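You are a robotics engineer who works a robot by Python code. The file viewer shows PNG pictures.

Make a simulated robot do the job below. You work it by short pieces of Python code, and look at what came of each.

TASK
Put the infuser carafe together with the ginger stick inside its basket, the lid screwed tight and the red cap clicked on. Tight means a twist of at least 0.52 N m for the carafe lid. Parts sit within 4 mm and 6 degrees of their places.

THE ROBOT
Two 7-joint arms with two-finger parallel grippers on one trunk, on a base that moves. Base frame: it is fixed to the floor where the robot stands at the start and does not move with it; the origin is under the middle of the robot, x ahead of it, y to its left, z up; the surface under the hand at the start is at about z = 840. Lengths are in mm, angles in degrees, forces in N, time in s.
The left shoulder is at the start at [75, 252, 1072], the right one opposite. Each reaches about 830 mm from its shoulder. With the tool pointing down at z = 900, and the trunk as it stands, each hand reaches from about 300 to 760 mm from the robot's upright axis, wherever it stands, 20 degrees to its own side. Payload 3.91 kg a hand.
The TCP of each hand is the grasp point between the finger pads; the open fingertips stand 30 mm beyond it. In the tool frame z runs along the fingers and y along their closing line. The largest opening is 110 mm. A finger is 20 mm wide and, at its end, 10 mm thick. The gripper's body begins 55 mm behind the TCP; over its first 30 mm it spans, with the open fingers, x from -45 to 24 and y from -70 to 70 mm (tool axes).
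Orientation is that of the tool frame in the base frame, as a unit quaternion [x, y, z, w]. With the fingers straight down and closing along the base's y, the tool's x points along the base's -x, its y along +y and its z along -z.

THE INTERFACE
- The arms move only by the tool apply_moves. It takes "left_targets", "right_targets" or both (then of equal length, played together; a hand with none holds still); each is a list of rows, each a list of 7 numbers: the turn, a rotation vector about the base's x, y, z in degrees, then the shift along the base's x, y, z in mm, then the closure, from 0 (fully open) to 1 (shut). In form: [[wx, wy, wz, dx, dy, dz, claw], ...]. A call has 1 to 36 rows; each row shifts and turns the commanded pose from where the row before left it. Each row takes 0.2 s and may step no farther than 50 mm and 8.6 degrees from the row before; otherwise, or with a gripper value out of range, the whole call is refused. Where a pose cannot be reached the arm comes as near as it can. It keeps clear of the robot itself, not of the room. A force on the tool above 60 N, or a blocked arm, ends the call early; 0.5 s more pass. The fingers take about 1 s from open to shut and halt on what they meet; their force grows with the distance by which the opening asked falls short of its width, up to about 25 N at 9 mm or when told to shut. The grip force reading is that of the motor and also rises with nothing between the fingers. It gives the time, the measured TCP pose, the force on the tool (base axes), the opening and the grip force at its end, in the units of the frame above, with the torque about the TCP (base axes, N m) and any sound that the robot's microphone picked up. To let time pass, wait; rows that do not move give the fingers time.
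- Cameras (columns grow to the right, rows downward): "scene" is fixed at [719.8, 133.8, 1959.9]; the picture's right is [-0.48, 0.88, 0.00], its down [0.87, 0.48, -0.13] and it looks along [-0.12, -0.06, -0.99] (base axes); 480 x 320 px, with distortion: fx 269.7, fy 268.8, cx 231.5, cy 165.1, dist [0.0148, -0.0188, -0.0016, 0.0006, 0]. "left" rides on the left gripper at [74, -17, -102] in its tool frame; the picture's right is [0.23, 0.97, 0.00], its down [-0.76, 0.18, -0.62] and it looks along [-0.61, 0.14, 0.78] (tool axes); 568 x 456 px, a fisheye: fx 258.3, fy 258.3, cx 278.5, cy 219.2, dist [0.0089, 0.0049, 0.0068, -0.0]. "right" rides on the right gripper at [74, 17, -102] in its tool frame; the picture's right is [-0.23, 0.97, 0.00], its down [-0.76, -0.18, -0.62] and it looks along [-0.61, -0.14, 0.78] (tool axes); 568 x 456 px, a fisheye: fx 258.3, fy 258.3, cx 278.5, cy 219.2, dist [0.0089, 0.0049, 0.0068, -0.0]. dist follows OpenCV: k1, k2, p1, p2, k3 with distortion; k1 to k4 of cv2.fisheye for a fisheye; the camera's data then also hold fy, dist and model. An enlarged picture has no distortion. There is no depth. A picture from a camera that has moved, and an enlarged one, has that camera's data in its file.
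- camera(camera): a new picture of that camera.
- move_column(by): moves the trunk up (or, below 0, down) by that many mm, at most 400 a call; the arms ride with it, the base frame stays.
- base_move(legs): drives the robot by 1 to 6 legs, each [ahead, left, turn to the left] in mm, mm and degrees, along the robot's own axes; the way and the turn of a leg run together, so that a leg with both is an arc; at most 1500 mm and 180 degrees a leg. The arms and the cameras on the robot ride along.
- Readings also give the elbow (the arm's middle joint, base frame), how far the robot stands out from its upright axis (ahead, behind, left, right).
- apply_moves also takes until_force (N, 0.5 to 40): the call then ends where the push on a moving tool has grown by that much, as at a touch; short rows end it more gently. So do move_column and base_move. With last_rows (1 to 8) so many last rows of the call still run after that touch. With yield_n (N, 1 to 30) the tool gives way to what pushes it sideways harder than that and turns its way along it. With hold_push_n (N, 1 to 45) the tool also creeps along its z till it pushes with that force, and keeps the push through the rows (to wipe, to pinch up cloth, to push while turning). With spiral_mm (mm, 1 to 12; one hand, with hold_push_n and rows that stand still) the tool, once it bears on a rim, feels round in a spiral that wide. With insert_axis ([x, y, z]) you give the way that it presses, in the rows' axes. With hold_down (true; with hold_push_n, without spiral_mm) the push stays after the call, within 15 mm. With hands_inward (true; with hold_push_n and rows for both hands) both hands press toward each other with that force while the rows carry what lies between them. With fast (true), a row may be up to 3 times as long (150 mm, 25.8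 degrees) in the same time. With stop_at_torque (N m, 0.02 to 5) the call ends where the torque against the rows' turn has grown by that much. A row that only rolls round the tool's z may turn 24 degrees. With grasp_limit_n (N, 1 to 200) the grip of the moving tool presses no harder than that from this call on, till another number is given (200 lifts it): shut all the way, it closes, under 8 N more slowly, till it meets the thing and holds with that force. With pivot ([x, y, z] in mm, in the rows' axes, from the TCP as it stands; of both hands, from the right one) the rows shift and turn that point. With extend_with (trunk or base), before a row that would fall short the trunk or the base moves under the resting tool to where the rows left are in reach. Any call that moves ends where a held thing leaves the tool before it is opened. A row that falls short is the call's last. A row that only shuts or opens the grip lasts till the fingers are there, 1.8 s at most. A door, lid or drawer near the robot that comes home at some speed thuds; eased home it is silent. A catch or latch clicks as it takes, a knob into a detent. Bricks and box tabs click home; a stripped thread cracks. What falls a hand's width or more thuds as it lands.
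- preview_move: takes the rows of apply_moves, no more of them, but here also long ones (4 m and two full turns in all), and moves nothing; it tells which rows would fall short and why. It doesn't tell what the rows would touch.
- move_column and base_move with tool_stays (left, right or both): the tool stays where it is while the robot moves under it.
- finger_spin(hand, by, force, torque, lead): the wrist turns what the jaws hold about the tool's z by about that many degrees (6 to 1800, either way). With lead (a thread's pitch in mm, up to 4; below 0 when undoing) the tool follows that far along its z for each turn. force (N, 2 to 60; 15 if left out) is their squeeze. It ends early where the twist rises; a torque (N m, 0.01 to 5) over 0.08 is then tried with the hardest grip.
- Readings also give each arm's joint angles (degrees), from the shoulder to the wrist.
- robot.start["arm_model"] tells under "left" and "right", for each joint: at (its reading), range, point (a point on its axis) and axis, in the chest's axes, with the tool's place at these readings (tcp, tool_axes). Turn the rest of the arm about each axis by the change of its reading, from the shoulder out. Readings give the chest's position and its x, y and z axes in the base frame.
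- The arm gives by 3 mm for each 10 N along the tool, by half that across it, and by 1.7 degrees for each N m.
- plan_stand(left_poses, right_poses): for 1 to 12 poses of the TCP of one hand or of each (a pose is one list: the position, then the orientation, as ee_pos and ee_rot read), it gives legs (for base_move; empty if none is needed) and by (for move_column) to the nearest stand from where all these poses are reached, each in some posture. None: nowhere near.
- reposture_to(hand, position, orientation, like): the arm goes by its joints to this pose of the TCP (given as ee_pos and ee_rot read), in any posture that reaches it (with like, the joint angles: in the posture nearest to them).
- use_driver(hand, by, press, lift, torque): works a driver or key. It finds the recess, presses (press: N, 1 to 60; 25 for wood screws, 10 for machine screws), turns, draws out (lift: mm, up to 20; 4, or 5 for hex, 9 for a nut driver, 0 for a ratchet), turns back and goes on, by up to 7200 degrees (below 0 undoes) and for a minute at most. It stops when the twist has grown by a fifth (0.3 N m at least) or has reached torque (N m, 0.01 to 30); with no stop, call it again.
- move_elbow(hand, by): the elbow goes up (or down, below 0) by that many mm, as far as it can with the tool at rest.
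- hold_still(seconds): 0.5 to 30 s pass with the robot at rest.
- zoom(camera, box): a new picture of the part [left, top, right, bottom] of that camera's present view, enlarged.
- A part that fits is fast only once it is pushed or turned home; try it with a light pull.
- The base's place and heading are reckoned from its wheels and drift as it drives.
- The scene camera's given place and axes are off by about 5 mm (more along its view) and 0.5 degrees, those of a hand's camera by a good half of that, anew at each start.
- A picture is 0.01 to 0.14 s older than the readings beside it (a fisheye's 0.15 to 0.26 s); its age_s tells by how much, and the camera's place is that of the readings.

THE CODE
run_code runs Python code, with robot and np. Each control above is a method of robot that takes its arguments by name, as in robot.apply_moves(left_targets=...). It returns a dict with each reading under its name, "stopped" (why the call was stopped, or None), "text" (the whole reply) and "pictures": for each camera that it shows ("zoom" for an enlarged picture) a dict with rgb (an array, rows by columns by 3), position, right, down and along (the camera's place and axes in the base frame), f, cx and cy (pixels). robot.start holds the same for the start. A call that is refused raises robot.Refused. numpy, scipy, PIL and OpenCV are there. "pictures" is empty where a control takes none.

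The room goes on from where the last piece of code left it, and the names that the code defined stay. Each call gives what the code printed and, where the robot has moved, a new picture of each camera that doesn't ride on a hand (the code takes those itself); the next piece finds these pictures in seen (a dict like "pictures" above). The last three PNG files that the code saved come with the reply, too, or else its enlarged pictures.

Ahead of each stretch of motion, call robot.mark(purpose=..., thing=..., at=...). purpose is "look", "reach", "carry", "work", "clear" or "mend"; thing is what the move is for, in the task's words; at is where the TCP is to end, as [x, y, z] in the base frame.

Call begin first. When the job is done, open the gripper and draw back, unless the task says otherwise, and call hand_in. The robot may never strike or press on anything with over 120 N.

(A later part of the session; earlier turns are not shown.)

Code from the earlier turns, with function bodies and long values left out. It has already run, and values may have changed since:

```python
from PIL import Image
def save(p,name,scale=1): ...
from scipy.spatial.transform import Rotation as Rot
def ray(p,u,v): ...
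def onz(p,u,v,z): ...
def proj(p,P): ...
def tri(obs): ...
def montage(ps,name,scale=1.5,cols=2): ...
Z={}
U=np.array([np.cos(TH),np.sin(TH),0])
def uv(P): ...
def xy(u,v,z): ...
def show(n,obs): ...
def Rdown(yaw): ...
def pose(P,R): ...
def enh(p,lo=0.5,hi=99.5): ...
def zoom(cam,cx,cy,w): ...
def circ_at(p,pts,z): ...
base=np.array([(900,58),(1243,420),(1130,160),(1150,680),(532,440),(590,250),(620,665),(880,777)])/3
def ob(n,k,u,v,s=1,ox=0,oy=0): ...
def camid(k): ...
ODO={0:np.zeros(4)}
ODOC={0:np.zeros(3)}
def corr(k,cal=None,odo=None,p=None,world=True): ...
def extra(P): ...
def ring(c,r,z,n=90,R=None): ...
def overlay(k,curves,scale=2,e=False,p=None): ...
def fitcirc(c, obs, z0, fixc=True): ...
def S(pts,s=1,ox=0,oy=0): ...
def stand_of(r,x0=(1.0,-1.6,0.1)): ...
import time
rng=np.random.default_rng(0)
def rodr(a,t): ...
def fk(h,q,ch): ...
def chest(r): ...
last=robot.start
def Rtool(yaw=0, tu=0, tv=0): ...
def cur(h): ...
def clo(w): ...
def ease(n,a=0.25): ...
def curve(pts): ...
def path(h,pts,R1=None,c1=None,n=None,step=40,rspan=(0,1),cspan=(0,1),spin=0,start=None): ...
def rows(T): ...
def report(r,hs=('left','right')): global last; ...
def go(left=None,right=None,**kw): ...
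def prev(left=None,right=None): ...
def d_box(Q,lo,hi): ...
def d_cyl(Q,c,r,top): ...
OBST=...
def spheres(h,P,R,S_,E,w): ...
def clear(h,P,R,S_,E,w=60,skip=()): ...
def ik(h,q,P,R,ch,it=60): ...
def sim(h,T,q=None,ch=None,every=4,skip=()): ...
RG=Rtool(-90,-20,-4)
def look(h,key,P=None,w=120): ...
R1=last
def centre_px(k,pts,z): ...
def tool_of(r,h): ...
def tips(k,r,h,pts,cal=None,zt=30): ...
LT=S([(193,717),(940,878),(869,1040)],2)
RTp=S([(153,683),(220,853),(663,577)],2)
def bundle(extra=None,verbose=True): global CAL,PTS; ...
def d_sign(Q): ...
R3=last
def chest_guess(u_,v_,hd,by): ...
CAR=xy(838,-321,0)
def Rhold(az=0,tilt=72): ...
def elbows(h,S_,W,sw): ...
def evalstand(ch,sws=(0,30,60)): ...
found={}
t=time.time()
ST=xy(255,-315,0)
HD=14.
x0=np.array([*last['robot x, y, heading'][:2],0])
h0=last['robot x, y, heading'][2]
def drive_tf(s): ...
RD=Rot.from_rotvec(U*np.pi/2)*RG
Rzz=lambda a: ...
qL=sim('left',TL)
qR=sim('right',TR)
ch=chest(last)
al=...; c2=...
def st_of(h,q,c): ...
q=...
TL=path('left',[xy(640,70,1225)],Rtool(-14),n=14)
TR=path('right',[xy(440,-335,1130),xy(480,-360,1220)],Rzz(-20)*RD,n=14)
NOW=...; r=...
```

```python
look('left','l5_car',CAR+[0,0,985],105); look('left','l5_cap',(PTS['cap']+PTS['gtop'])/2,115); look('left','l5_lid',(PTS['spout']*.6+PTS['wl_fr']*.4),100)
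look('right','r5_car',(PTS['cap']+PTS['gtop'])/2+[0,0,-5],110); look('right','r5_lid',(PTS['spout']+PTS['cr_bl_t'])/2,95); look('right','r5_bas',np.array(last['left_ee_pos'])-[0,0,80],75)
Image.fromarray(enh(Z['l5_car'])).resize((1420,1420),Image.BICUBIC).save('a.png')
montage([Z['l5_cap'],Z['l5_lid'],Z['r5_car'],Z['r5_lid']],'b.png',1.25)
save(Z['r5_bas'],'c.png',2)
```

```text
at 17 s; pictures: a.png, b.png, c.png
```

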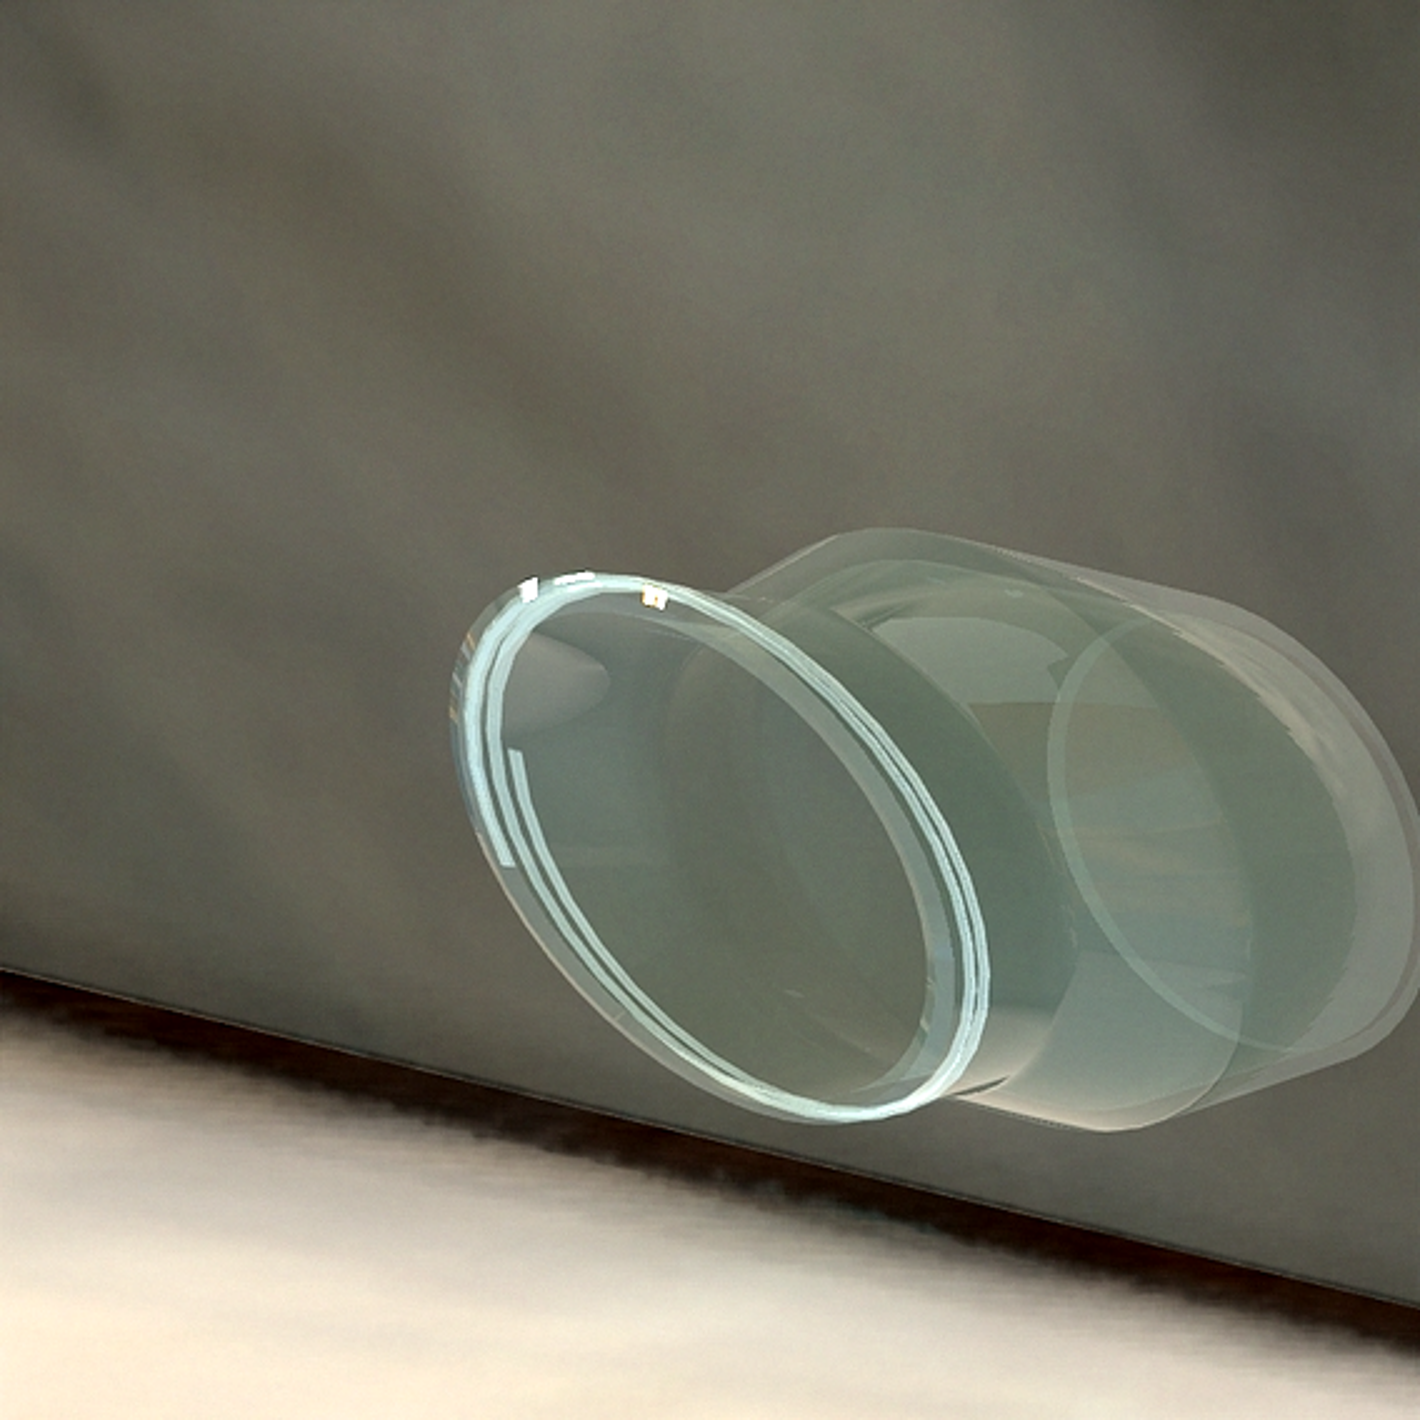

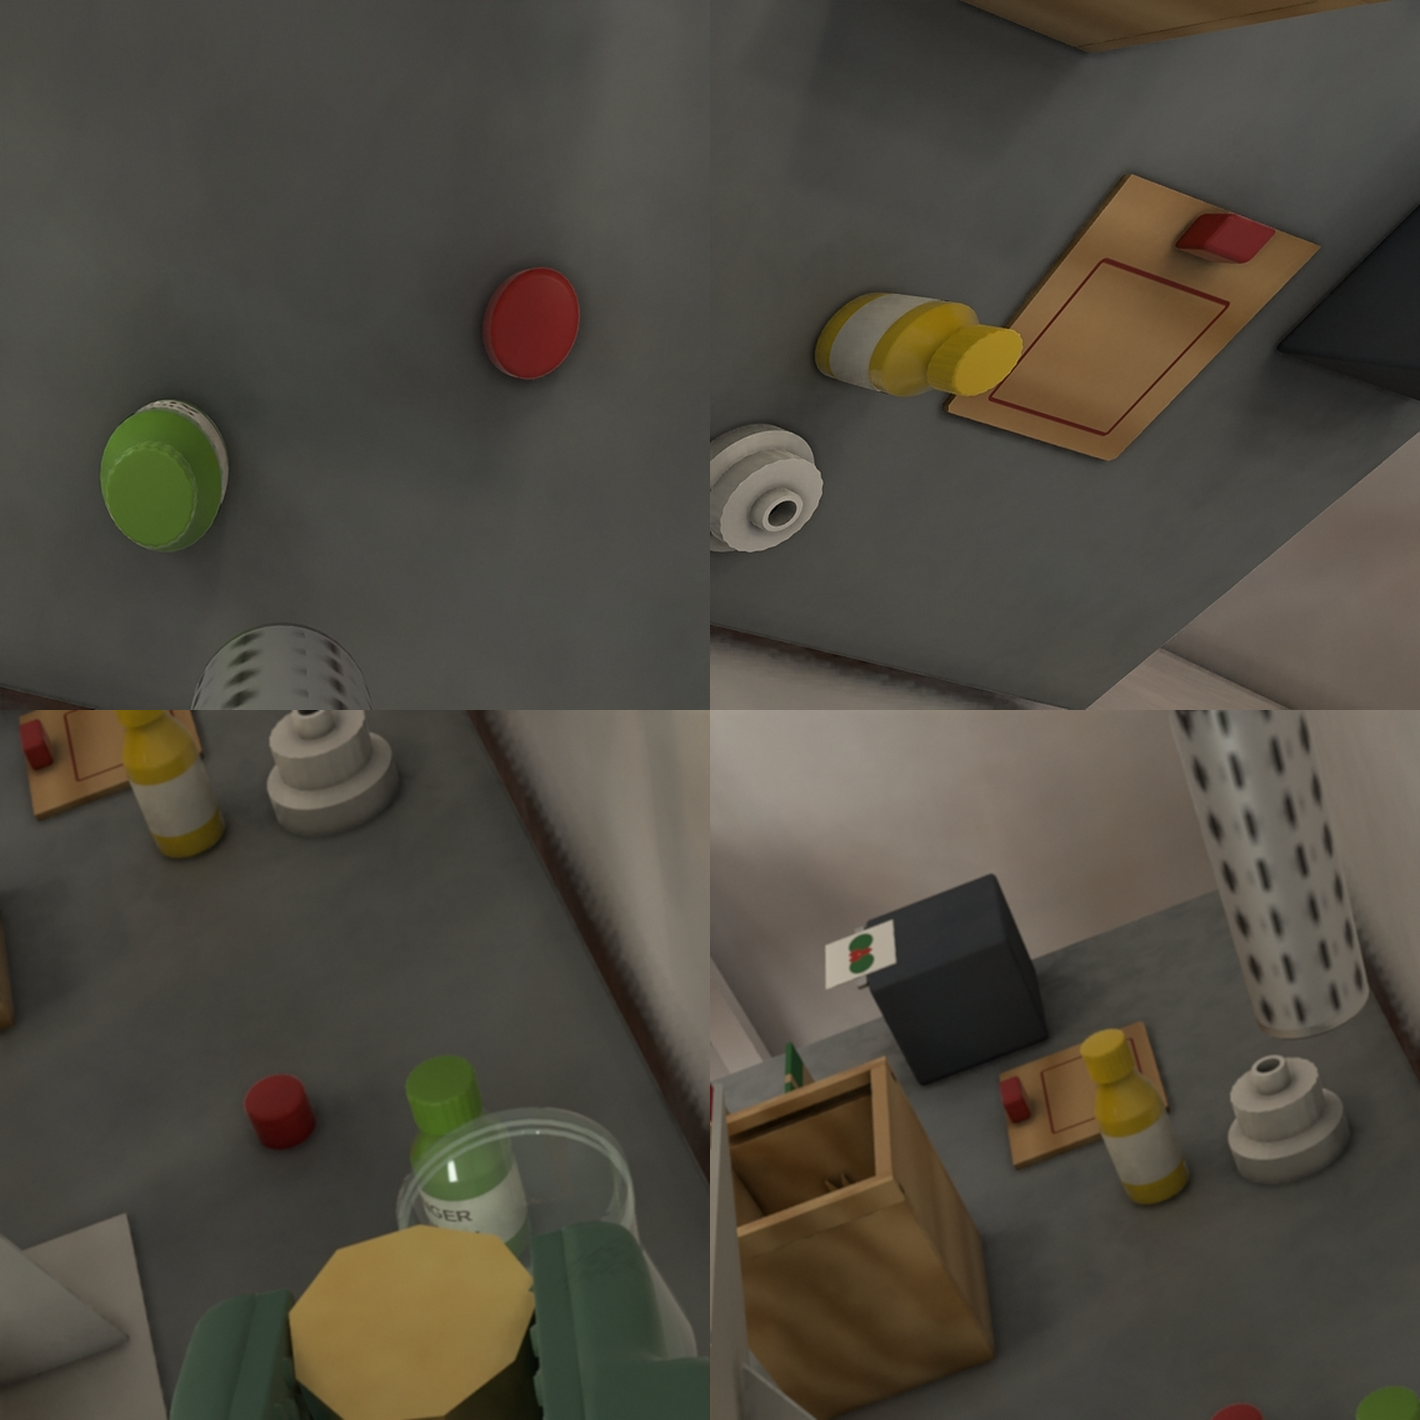

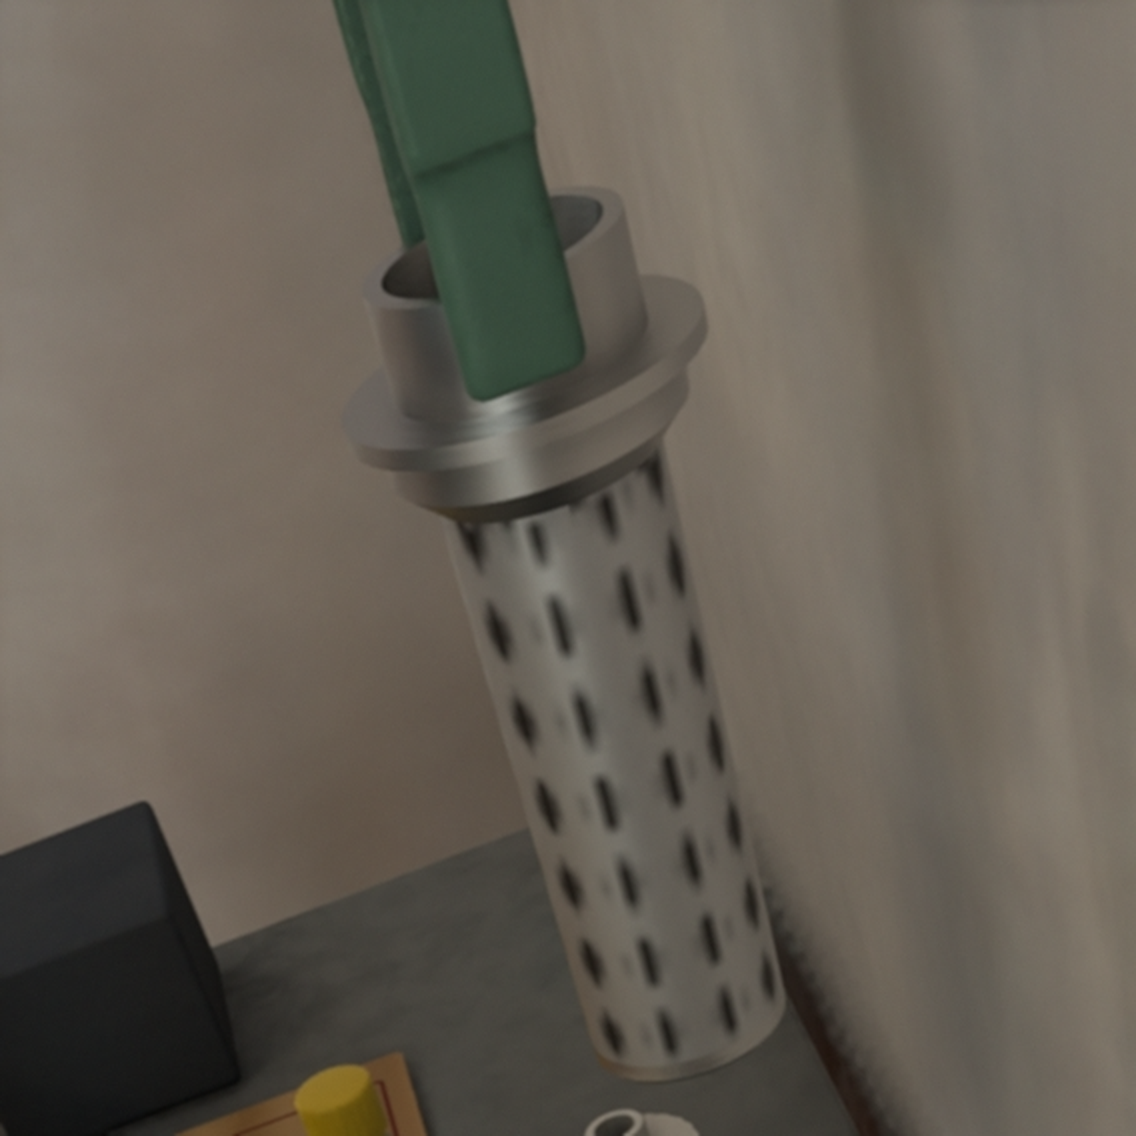

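```python
ob('cap','l5_cap',533,324,1.25); ob('gtop','l5_cap',150,496,1.25); ob('spout','l5_lid',782.5,512,1.25,710); ob('wl_fr','l5_lid',1321,246,1.25,710); ob('ytop','l5_lid',987,362,1.25,710)
ob('cap','r5_car',276,1099,1.25,0,710); ob('gtop','r5_car',440,1079,1.25,0,710); ob('sbase','r5_car',126,1213,1.25,0,710)
ob('spout','r5_lid',1268,1064,1.25,710,710); ob('card','r5_lid',861,954,1.25,710,710); ob('cr_br_t','r5_lid',885,1058,1.25,710,710); ob('ytop','r5_lid',1102,1043,1.25,710,710); ob('wl_fr','r5_lid',999,1073,1.25,710,710)
rimL=S([(600,572),(990,985),(860,1119),(464,720),(890,737),(505,865),(720,1072),(740,610),(962,1072),(490,622)],2.5)
a,b=centre_px('l5_car',rimL,1027); ob('rim','l5_car',a,b)
a,b=centre_px('s_car2',S([(550,209),(862,530),(530,868),(207,545),(325,292),(770,305),(770,760),(300,775)],3),1027); ob('rim','s_car2',a,b)
bundle(extra)
print(tips('l1_bas',R1,'left',LT),tips('r1_gin',R1,'right',RTp))
def to_now(P):
    o=ODO[NOW]; c0=ODOC[NOW]; return Rot.from_euler('z',-o[2],degrees=True).apply(np.array(P)-np.array([o[0],o[1],o[3]])-c0)+c0
for n in ('rim','cap','spout'): print(n,uv(to_now(PTS[n])))
c=PTS['rim']
print(circ_at(corr('l5_car'),rimL,c[2]), circ_at(corr('s_car2'),base,840))
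cs=[ring(c,34.5,c[2]),ring(c,28,c[2]),ring(c,45.3,840),ring(c,47.7,941)]
montage([overlay('l5_car',cs,1.5,True),overlay('r5_car',cs,1.5,True)],'a.png',1)
```

```text
sbl [ 610.77 -283.91  844.26] [ 483.02 -469.4   844.26] [0.1, 0.1, 0.0]
gend [ 526.68 -166.11  851.43] [ 442.47 -330.46  851.43] [0.6, 0.1, 0.9, 0.6]
btop [595.18 323.24 965.48] [668.47 108.94 965.48] [0.4, 0.1, 0.6, 0.3]
spout [721.6  515.99 892.15] [851.37 249.24 892.15] [0.4, 0.4, 0.5, 0.6, 0.0, 0.6]
cr_bl_t [547.59 341.33 958.76] [629.51 141.71 958.76] [0.5, 0.1, 0.2, 0.1]
cr_fl_b [426.88 300.25 838.52] [502.01 142.73 838.52] [1.1, 0.5, 0.4]
cr_fr_t [380.79 436.05 958.87] [503.26 286.13 958.87] [0.2, 0.3, 0.5, 0.0]
cr_br_t [500.67 477.18 958.65] [630.   285.43 958.65] [0.7, 0.4, 0.3, 1.6]
cap [729.77 228.45 857.32] [764.28 -24.93 857.32] [0.3, 0.7, 0.2, 0.1, 0.4]
sbase [651.85 176.64 841.18] [673.64 -48.15 841.18] [0.1, 0.4, 0.1, 0.2]
red1 [ 605.39 -222.96  871.28] [ 498.03 -410.09  871.28] [0.3, 0.1, 0.1]
sbr [470.13 112.56 844.29] [480.95 -48.73 844.29] [0.2, 0.1, 0.2]
lid5 [488.43 102.66 868.29] [494.96 -64.11 868.29] [0.2, 0.2, 0.2]
holly6 [565.1  -23.96 919.97] [ 525.6  -208.93  919.97] [0.1, 0.2, 0.3]
card [372.63 739.31 912.08] [595.54 575.12 912.08] [0.4, 0.6, 0.2, 0.3]
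stl [ 751.9  -233.09 1104.76] [ 633.02 -467.95 1104.76] [0.4, 0.6]
holly7 [ 622.28 -217.4   901.87] [ 515.81 -410.4   901.87] [0.2, 0.1, 0.1, 0.5, 0.1]
wl_fr [470.19 671.72 841.83] [665.36 479.14 841.83] [0.3, 0.6, 0.8, 1.2, 0.7, 1.1]
rack_fl [299.33 471.02 840.34] [437.88 346.   840.34] [0.3, 0.6, 0.2]
holly8 [ 598.77 -120.42  918.09] [ 525.59 -311.1   918.09] [0.1, 0.8, 0.1]
grid [ 576.73 -179.04  851.59] [ 485.46 -359.17  851.59] [0.0, 0.1, 0.2]
gtop [839.21 137.37 932.85] [ 837.58 -146.99  932.85] [0.3, 0.3, 0.1, 0.3]
ytop [629.28 498.51 931.75] [758.45 263.17 931.75] [0.3, 0.6]
rim [ 895.81  -28.09 1022.93] [ 836.47 -321.86 1022.93] [0.1, 0.2]
[[-0.38 -0.37  0.2  -0.42  5.56  1.42]
 [-0.06 -0.06 -0.06  1.69 -1.19  2.52]
 [ 0.06 -0.13 -0.25  4.33  0.79  1.49]] {0: array([0., 0., 0., 0.]), 1: array([ 3.09,  0.11, -0.13,  0.28])} 40.19250902825674
[[  9.63 -35.24  30.  ]
 [  9.61  35.41  30.  ]
 [ -9.76  35.4   30.  ]] [[  9.9  -23.63  30.  ]
 [ -9.18 -23.56  30.  ]
 [  9.7   22.99  30.  ]]
rim [ 833.53 -319.61 1022.64]
cap [760.67 -22.85 857.03]
spout [847.14 251.51 891.87]
(array([895.74, -28.11]), np.float64(35.38381580754758)) (array([895.34, -27.01]), np.float64(45.394677616055546))
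at 17 s; pictures: a.png
```

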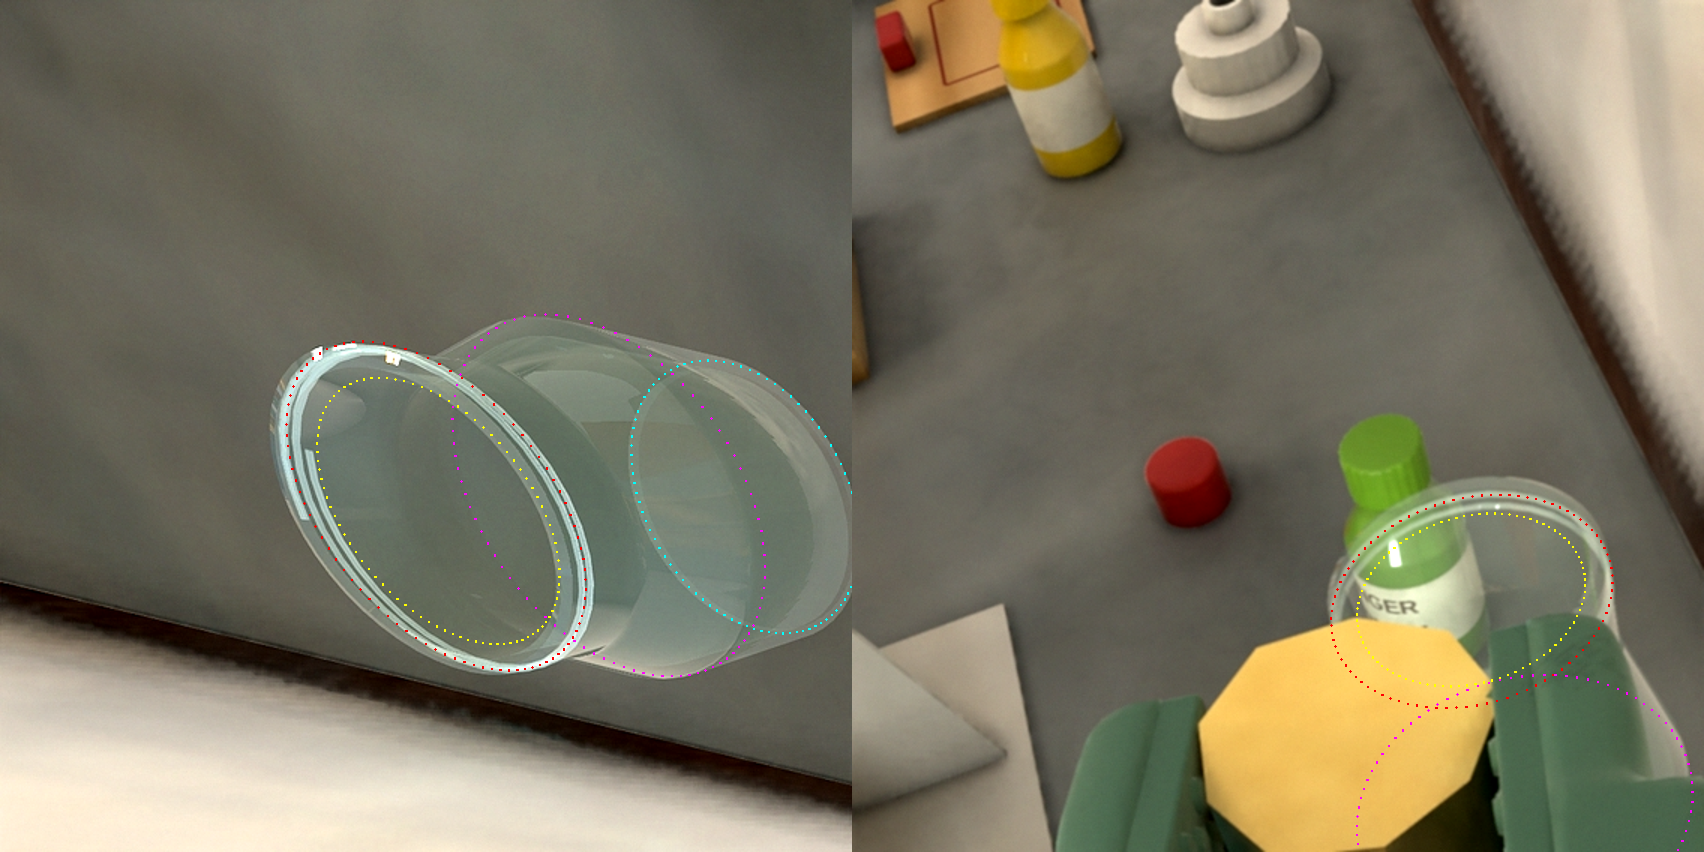

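```python
print('top',fitcirc(c[:2],[('l5_car',S([(450,705),(520,915),(680,1068),(820,1124),(497,600)],2.5)),('r5_car',S([(1495,477),(1328,590),(1390,506)],1.5,852))],1028))
print('top',fitcirc(c[:2],[('l5_car',S([(450,705),(520,915),(680,1068),(820,1124),(497,600)],2.5)),('r5_car',S([(1495,477),(1328,590),(1390,506)],1.5,852))],1028,False),c)
def cn(k): return corr(k,world=False)
def tring(r_,h,c,rad,zt,n=90):
    P,R=tool_of(r_,h); return ring(c,rad,zt,n)@R.T+P
look('left','l5_bas',np.array(last['left_ee_pos'])-[0,0,50],150)
pts=S([(348,668),(726,668),(538,509),(538,829)],2)
for zt in (18,19,20,21):
    Q=tips('l3_bas',R3,'left',pts,zt=zt)[:,:2]; A=np.c_[2*Q,np.ones(4)]; s=np.linalg.lstsq(A,(Q**2).sum(1),rcond=None)[0]; print(zt,s[:2],np.sqrt(s[2]+s[0]**2+s[1]**2))
def basket_curves(r_,c0,zt,c1=None):
    c1=c0 if c1 is None else c1
    return [tring(r_,'left',c0,20,zt),tring(r_,'left',c0,23.66,zt),tring(r_,'left',c0,33.67,zt+14.5),tring(r_,'left',c0,33.67,zt+18),tring(r_,'left',c0,28,zt+28),tring(r_,'left',c1,21.5,zt+126)]
cs=basket_curves(last,[-1,0],20)
montage([overlay('l5_bas',cs,1.4,p=cn('l5_bas')),overlay('r5_bas',cs,1.4,p=cn('r5_bas'))],'a.png',1)
```

```text
top (array([  33.79, 1029.28]), np.float64(0.7393911498389301))
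top (array([  34.02, 1028.96,  895.72,  -27.65]), np.float64(0.6505799834677575)) [ 895.81  -28.09 1022.93]
18 [-0.52 -1.05] 19.62374602935527
19 [-1.14 -0.91] 19.789505730634026
20 [-1.76 -0.78] 19.955265431912803
21 [-2.39 -0.65] 20.121025133191576
at 17 s; pictures: a.png
```

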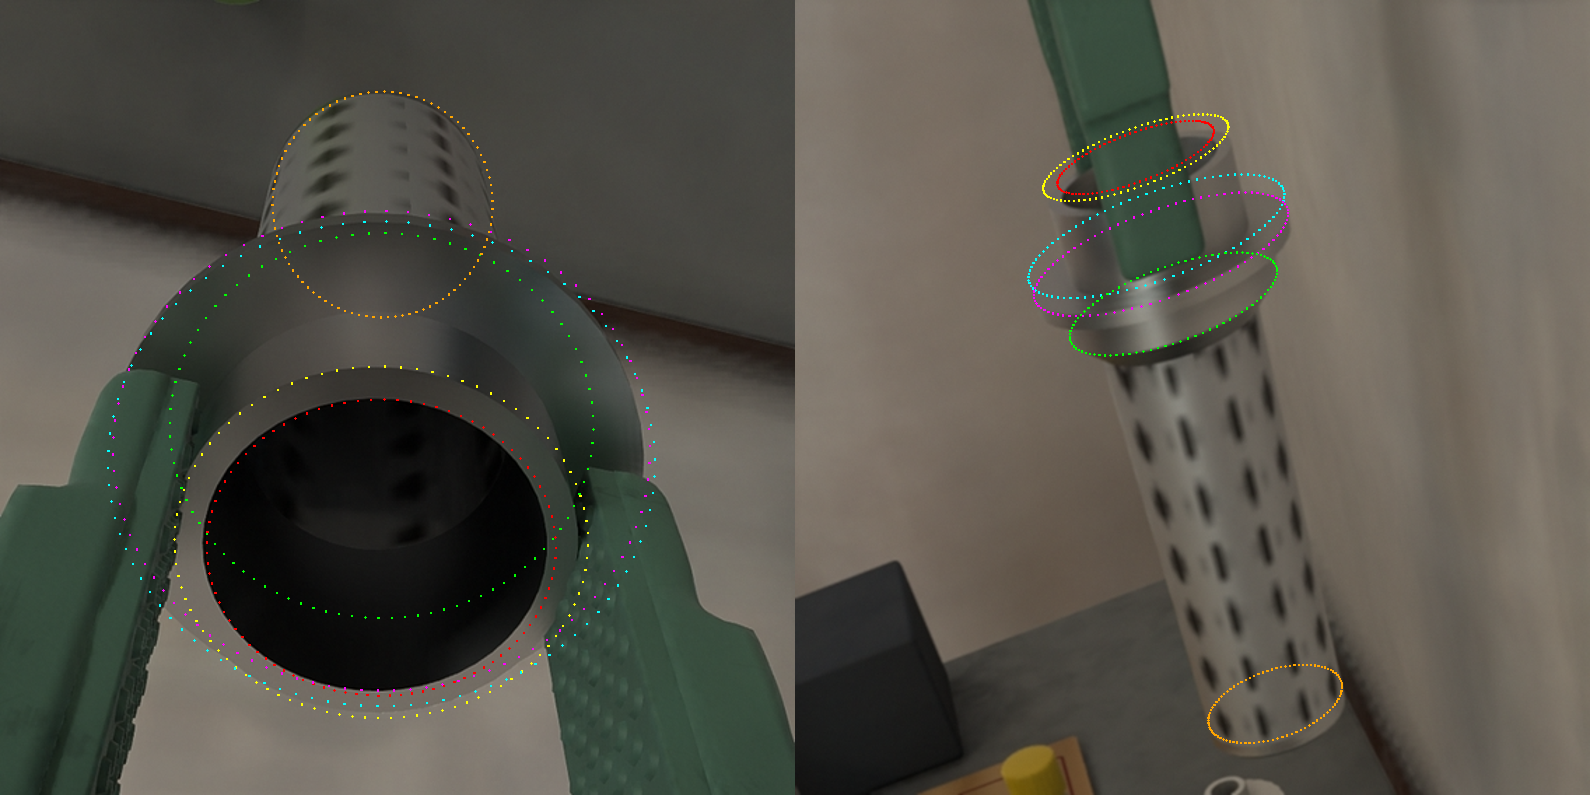

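```python
o=ODO[1]; A_=Rot.from_euler('z',o[2],degrees=True).as_matrix(); W2O=[A_,ODOC[1]-A_@ODOC[1]+np.array([o[0],o[1],o[3]])]
OBST['carafe']=lambda Q:np.minimum(d_cyl(Q,[836.5,-321.5],48,982),d_cyl(Q,[836.5,-321.5],39,1030))
CAR=xy(833.5,-319.2,0)
RI=Rtool(0); PI=CAR-RI.apply([-1.5,-0.6,0])
TL=path('left',[PI+[0,0,1226],PI+[0,0,1190]],RI,n=11); TR=path('right',[xy(812,-510,1135)],Rhold(-8,70),n=11)
q=sim('left',TL); sim('left',path('left',[PI+[0,0,1066]],start=TL[-1][:2]),q); sim('right',TR); prev(TL,TR)
robot.mark(purpose='carry',thing='basket',at=[float(x) for x in PI+[0,0,1067]])
r=go(TL,TR); R6=last
look('left','l6_car',CAR+[0,0,1029],110); look('right','r6_car',CAR+[0,0,1040],110)
cs=[ring(CAR,34,1029),ring(CAR,29,1029),ring(CAR,45.3,840),ring(CAR,47.7,941),tring(last,'left',[-1.3,-0.3],21.5,146)]
Image.fromarray(overlay('l6_car',cs,2,True,p=cn('l6_car'))).save('a.png'); Image.fromarray(overlay('r6_car',cs,2,True,p=cn('r6_car'))).save('b.png')
print(last['left_ee_rot'],RI.as_quat())
```

```text
0 [ 851.  -93. 1226.] q [ 140.   32.  -96.   62.  107. -108.   36.] e0.000 elb [ 602.   56. 1311.] [(153, 'upper', 'sign'), (170, 'fore', 'sign')]
4 [ 844. -170. 1225.] q [ 139.   24.  -95.   61.  109. -107.   44.] e0.000 elb [ 616.   12. 1316.] [(143, 'upper', 'sign'), (158, 'fore', 'sign')]
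8 [ 835. -278. 1214.] q [ 138.   10.  -94.   54.  110. -105.   51.] e0.000 elb [ 627.  -68. 1316.] [(136, 'upper', 'sign'), (150, 'fore', 'sign')]
11 [ 832. -319. 1190.] q [ 136.    5.  -95.   52.  110. -102.   53.] e0.000 elb [ 630.  -97. 1305.] [(128, 'upper', 'sign'), (130, 'fing', 'carafe')]
0 [ 832. -319. 1190.] q [ 136.    5.  -95.   52.  110. -102.   53.] e0.000 elb [ 630.  -97. 1305.] [(128, 'upper', 'sign'), (130, 'fing', 'carafe')]
4 [ 832. -319. 1066.] q [126.  10. -99.  65. 105. -90.  59.] e0.000 elb [ 649.  -70. 1249.] [(6, 'fing', 'carafe'), (80, 'upper', 'sign')]
0 [ 797. -552. 1221.] q [103.  46. -55.  81. -48.  71. -51.] e0.000 elb [ 500. -815. 1154.] [(189, 'body', 'sign'), (195, 'fing', 'sign')]
4 [ 802. -538. 1193.] q [101.  45. -56.  81. -48.  69. -53.] e0.001 elb [ 503. -811. 1141.] [(169, 'body', 'sign'), (182, 'fing', 'sign')]
8 [ 809. -519. 1153.] q [ 97.  43. -57.  81. -49.  67. -57.] e0.001 elb [ 509. -802. 1122.] [(149, 'body', 'sign'), (172, 'fing', 'carafe')]
11 [ 812. -510. 1135.] q [ 95.  41. -57.  81. -50.  66. -58.] e0.000 elb [ 512. -796. 1113.] [(142, 'body', 'sign'), (154, 'fing', 'carafe')]
every row is in reach
t 19.7 stopped None chest [370.8, -207.8, 1185.3] {"left joints allow a turn about the tool's z of": [220.0, -120.0], "right joints allow a turn about the tool's z of": [280.0, -120.0]}
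left [ 834.57 -320.89 1187.8 ] F [-0.2, 0.5, -1.0] T [0.01, 0.0, 0.02] w 45.2 gf 19.4 q [135.3, 5.3, -94.6, 51.4, 109.6, -102.1, 52.6] elb [ 632.16  -98.53 1302.  ]
right [ 813.79 -509.91 1135.2 ] F [0.0, -0.4, 0.0] T [-0.02, -0.01, 0.01] w 23.1 gf 17.9 q [95.0, 41.1, -56.7, 80.6, -50.3, 66.3, -57.9] elb [ 514.16 -796.76 1109.1 ]
[-0.166, 0.986, -0.002, -0.001] [-0.17  0.99  0.    0.  ]
at 20 s; pictures: scene, a.png, b.png
```

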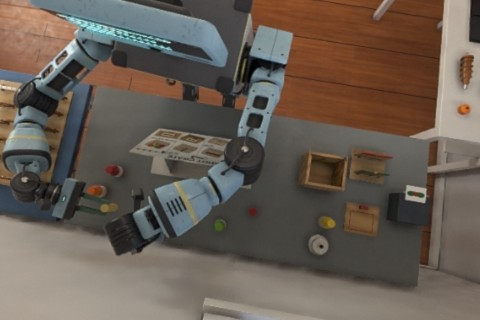

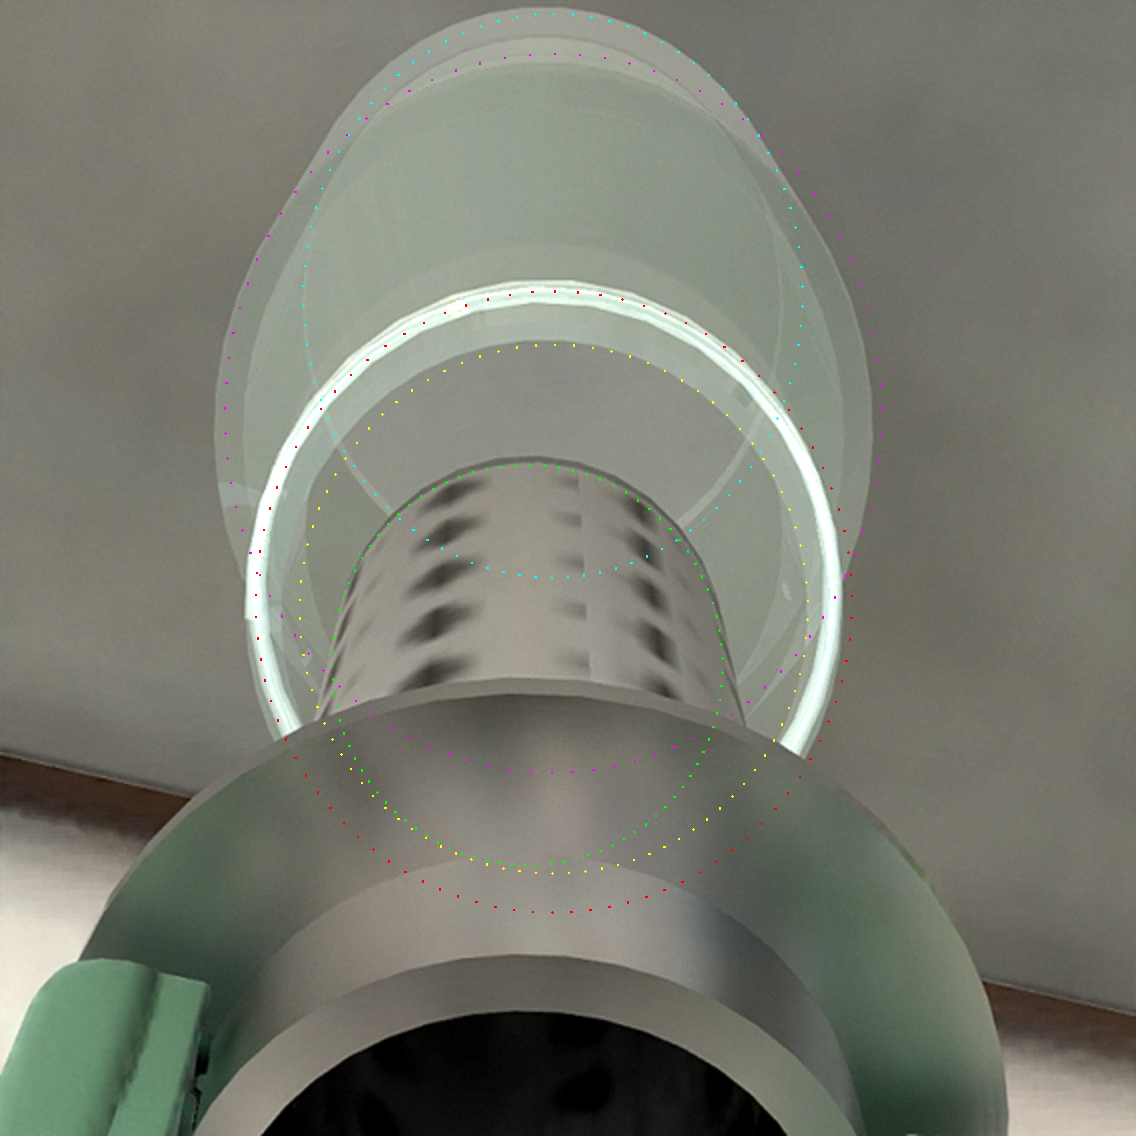

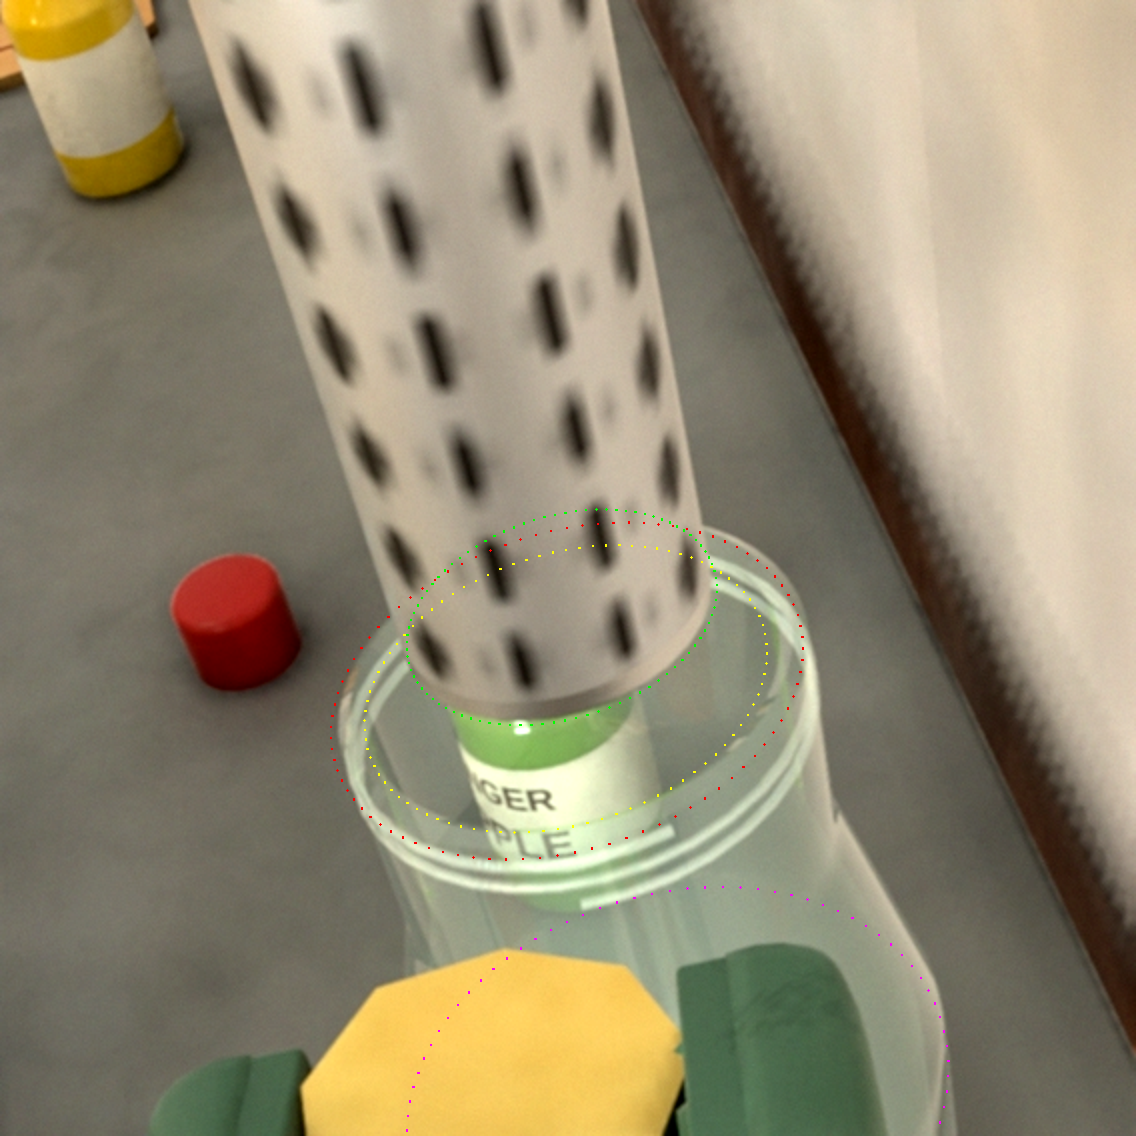

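```python
CAR=xy(833.7,-320.3,0); PI=CAR-RI.apply([-1.3,-0.5,0])
TL=path('left',[PI+[0,0,1160],PI+[0,0,1086]],RI,n=9)
r=go(TL); R7=last
look('left','l7_car',CAR+[0,0,1029],170); look('right','r7_car',CAR+[0,0,1040],100)
cs=[ring(CAR,34,1029),ring(CAR,29,1029),ring(CAR,45.3,840),ring(CAR,47.7,941),tring(last,'left',[-1.3,-0.5],33.67,34.5),tring(last,'left',[-1.3,-0.5],28,48)]
Image.fromarray(overlay('l7_car',cs,2,True,p=cn('l7_car'))).save('a.png'); Image.fromarray(overlay('r7_car',cs,2,True,p=cn('r7_car'))).save('b.png')
print(last['left_ee_rot'],uv(PI))
```

```text
t 22.0 stopped None chest [370.5, -210.4, 1184.3] {"left joints allow a turn about the tool's z of": [230.0, -130.0]}
left [ 831.32 -320.18 1086.3 ] F [0.5, 0.0, -0.8] T [0.04, 0.02, 0.0] w 45.2 gf 19.7 q [127.7, 10.1, -97.8, 64.3, 105.3, -92.1, 59.1] elb [ 646.36  -72.13 1259.6 ]
right [ 812.11 -510.17 1134.8 ] F [0.8, 1.1, 0.0] T [-0.01, -0.02, -0.03] w 23.1 gf 18.6 q [95.1, 41.2, -56.7, 80.9, -50.4, 66.2, -57.8] elb [ 513.2 -797.7 1112.6]
[-0.168, 0.986, 0.003, 0.0] [ 832.4 -319.8    0. ]
at 22 s; pictures: scene, a.png, b.png
```

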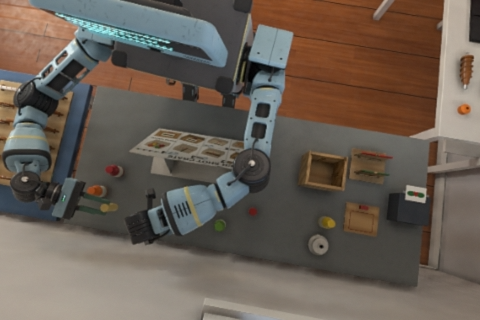

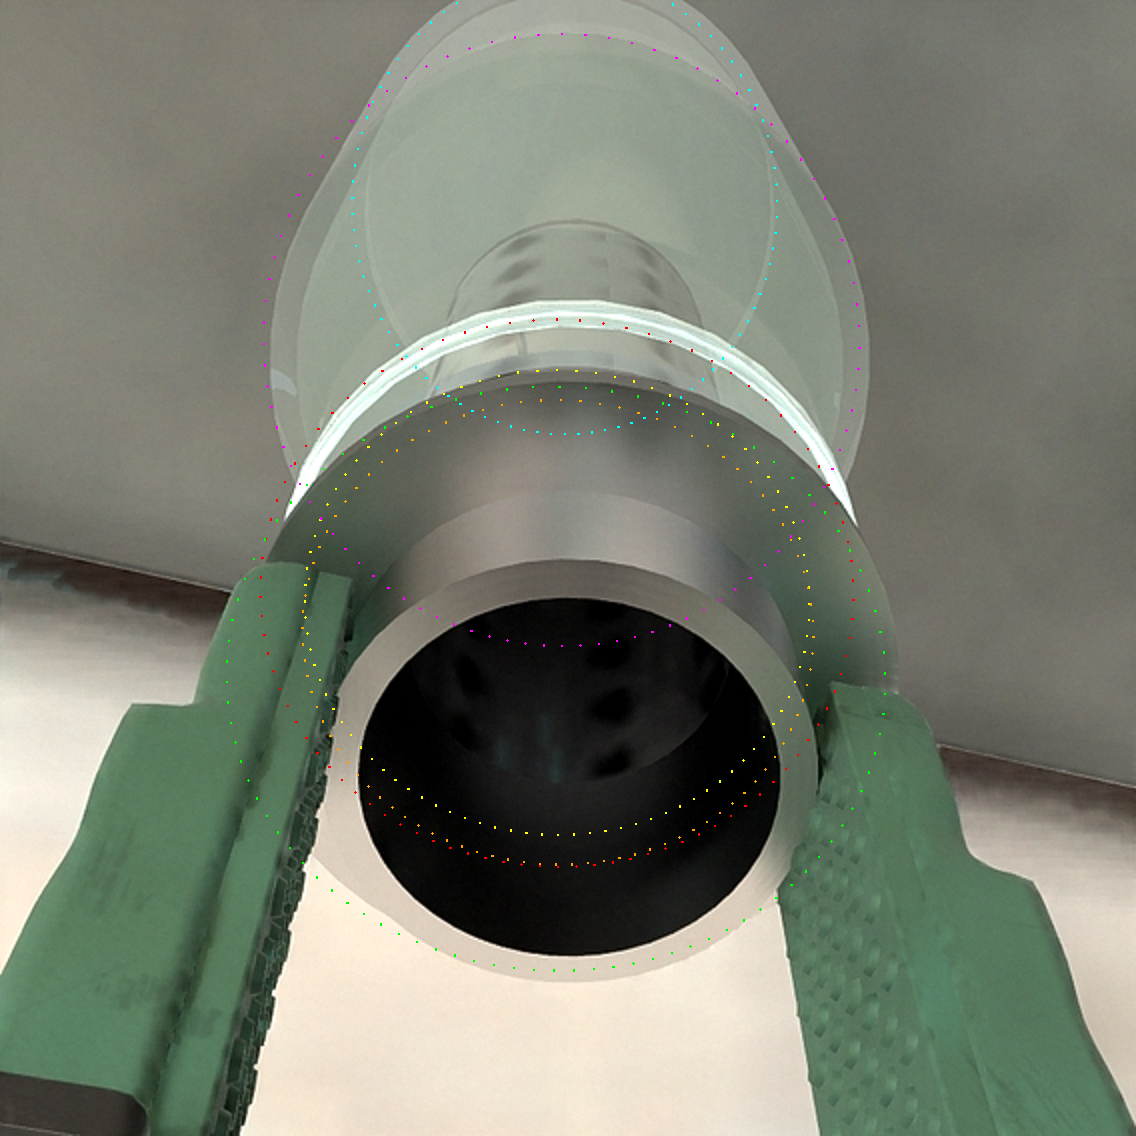

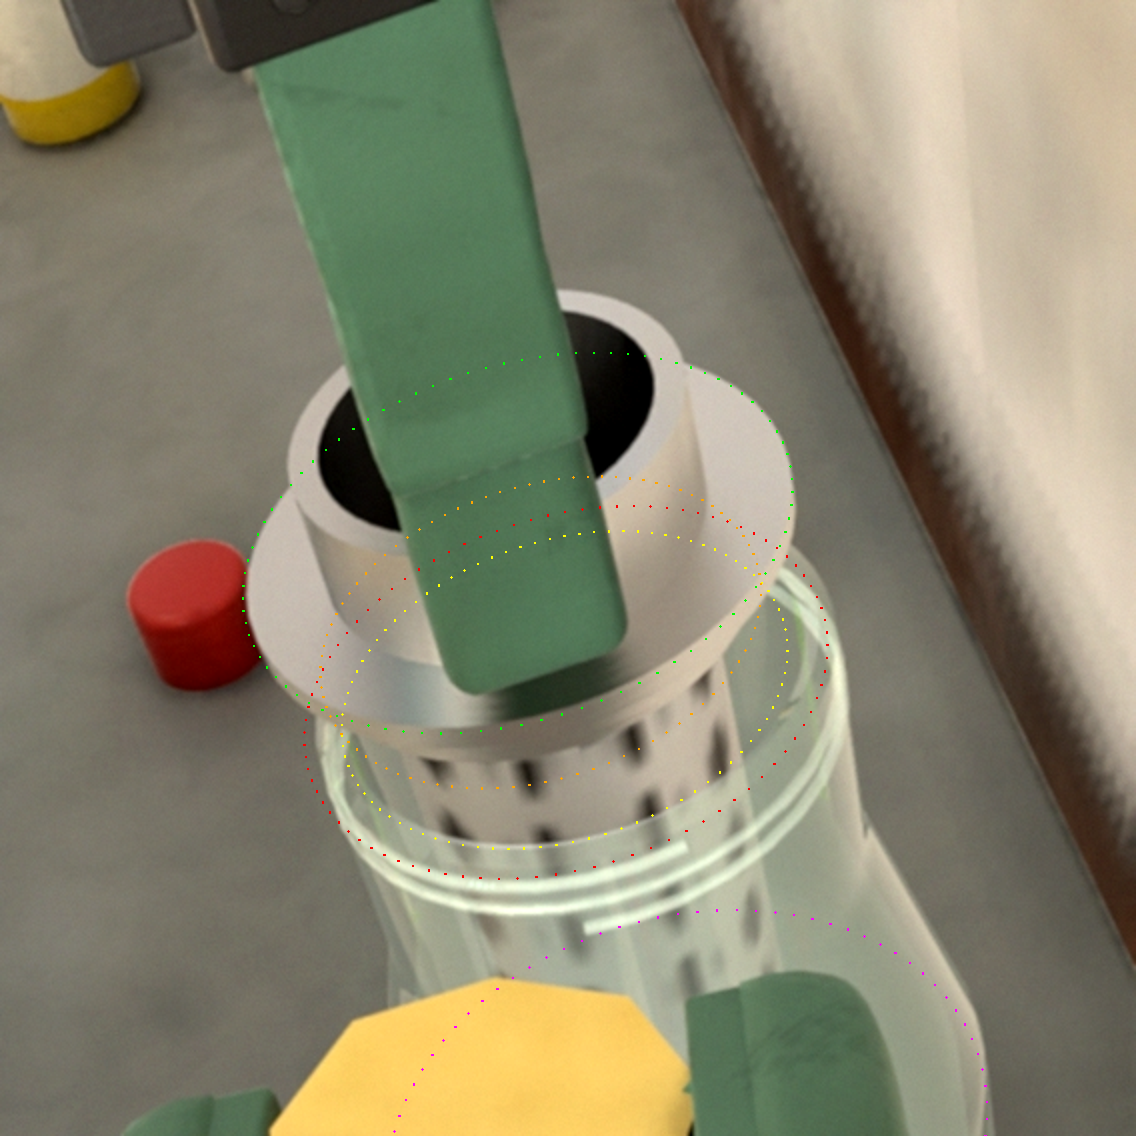

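```python
P,R=tool_of(last,'left'); print(P+R@[74,-17,-102],Z['l7_car']['position']); P,R=tool_of(R6,'left'); print(P+R@[74,-17,-102],Z['l6_car']['position']); P,R=tool_of(R1,'left'); print(P+R@[74,-17,-102],Z['l1_bas']['position'])
d=xy(1.9,0.3,-4)
robot.mark(purpose='carry',thing='basket',at=[float(x) for x in PI+[0,0,1067]])
r=go([[0,0,0,*map(float,d),1]]+[[0,0,0,0,0,dz,1] for dz in (-4,-4,-3,-2.5,-2,-2,-2)],until_force=4)
look('left','l8_car',CAR+[0,0,1029],170); look('right','r8_car',CAR+[0,0,1035],100); R8=last
montage([enh(Z['l8_car']),enh(Z['r8_car'])],'a.png',1.4)
```

```text
[ 826.31  -69.35 1188.12] [ 825.3  -69.9 1189.9]
[ 829.48  -67.66 1290.06] [ 828.8  -68.8 1292.1]
[ 527.34  279.97 1144.46] [ 528.7  279.5 1145.4]
t 24.2 stopped stopped in row 8 (left hand): the force on the tool changed by as much as was asked; the commanded pose now lies on the row's line, as far along as the tool got chest [370.5, -210.4, 1184.2] {"left joints allow a turn about the tool's z of": [230.0, -110.0], 'stopped in row 8 (left hand)': "the force on the tool changed by as much as was asked; the commanded pose now lies on the row's line, as far along as the tool got"}
left [ 832.14 -317.82 1067.7 ] F [0.2, -0.1, 1.1] T [-0.03, -0.04, 0.03] w 45.2 gf 19.5 q [125.8, 10.8, -98.1, 65.5, 103.8, -90.4, 59.5] elb [ 649.9   -65.63 1248.8 ]
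right [ 812.14 -510.07 1134.5 ] F [0.6, 0.6, -0.2] T [-0.02, 0.0, -0.02] w 23.1 gf 18.5 q [95.1, 41.2, -56.7, 80.9, -50.4, 66.2, -57.8] elb [ 513.2 -797.7 1112.6]
at 24 s; pictures: scene, a.png
```

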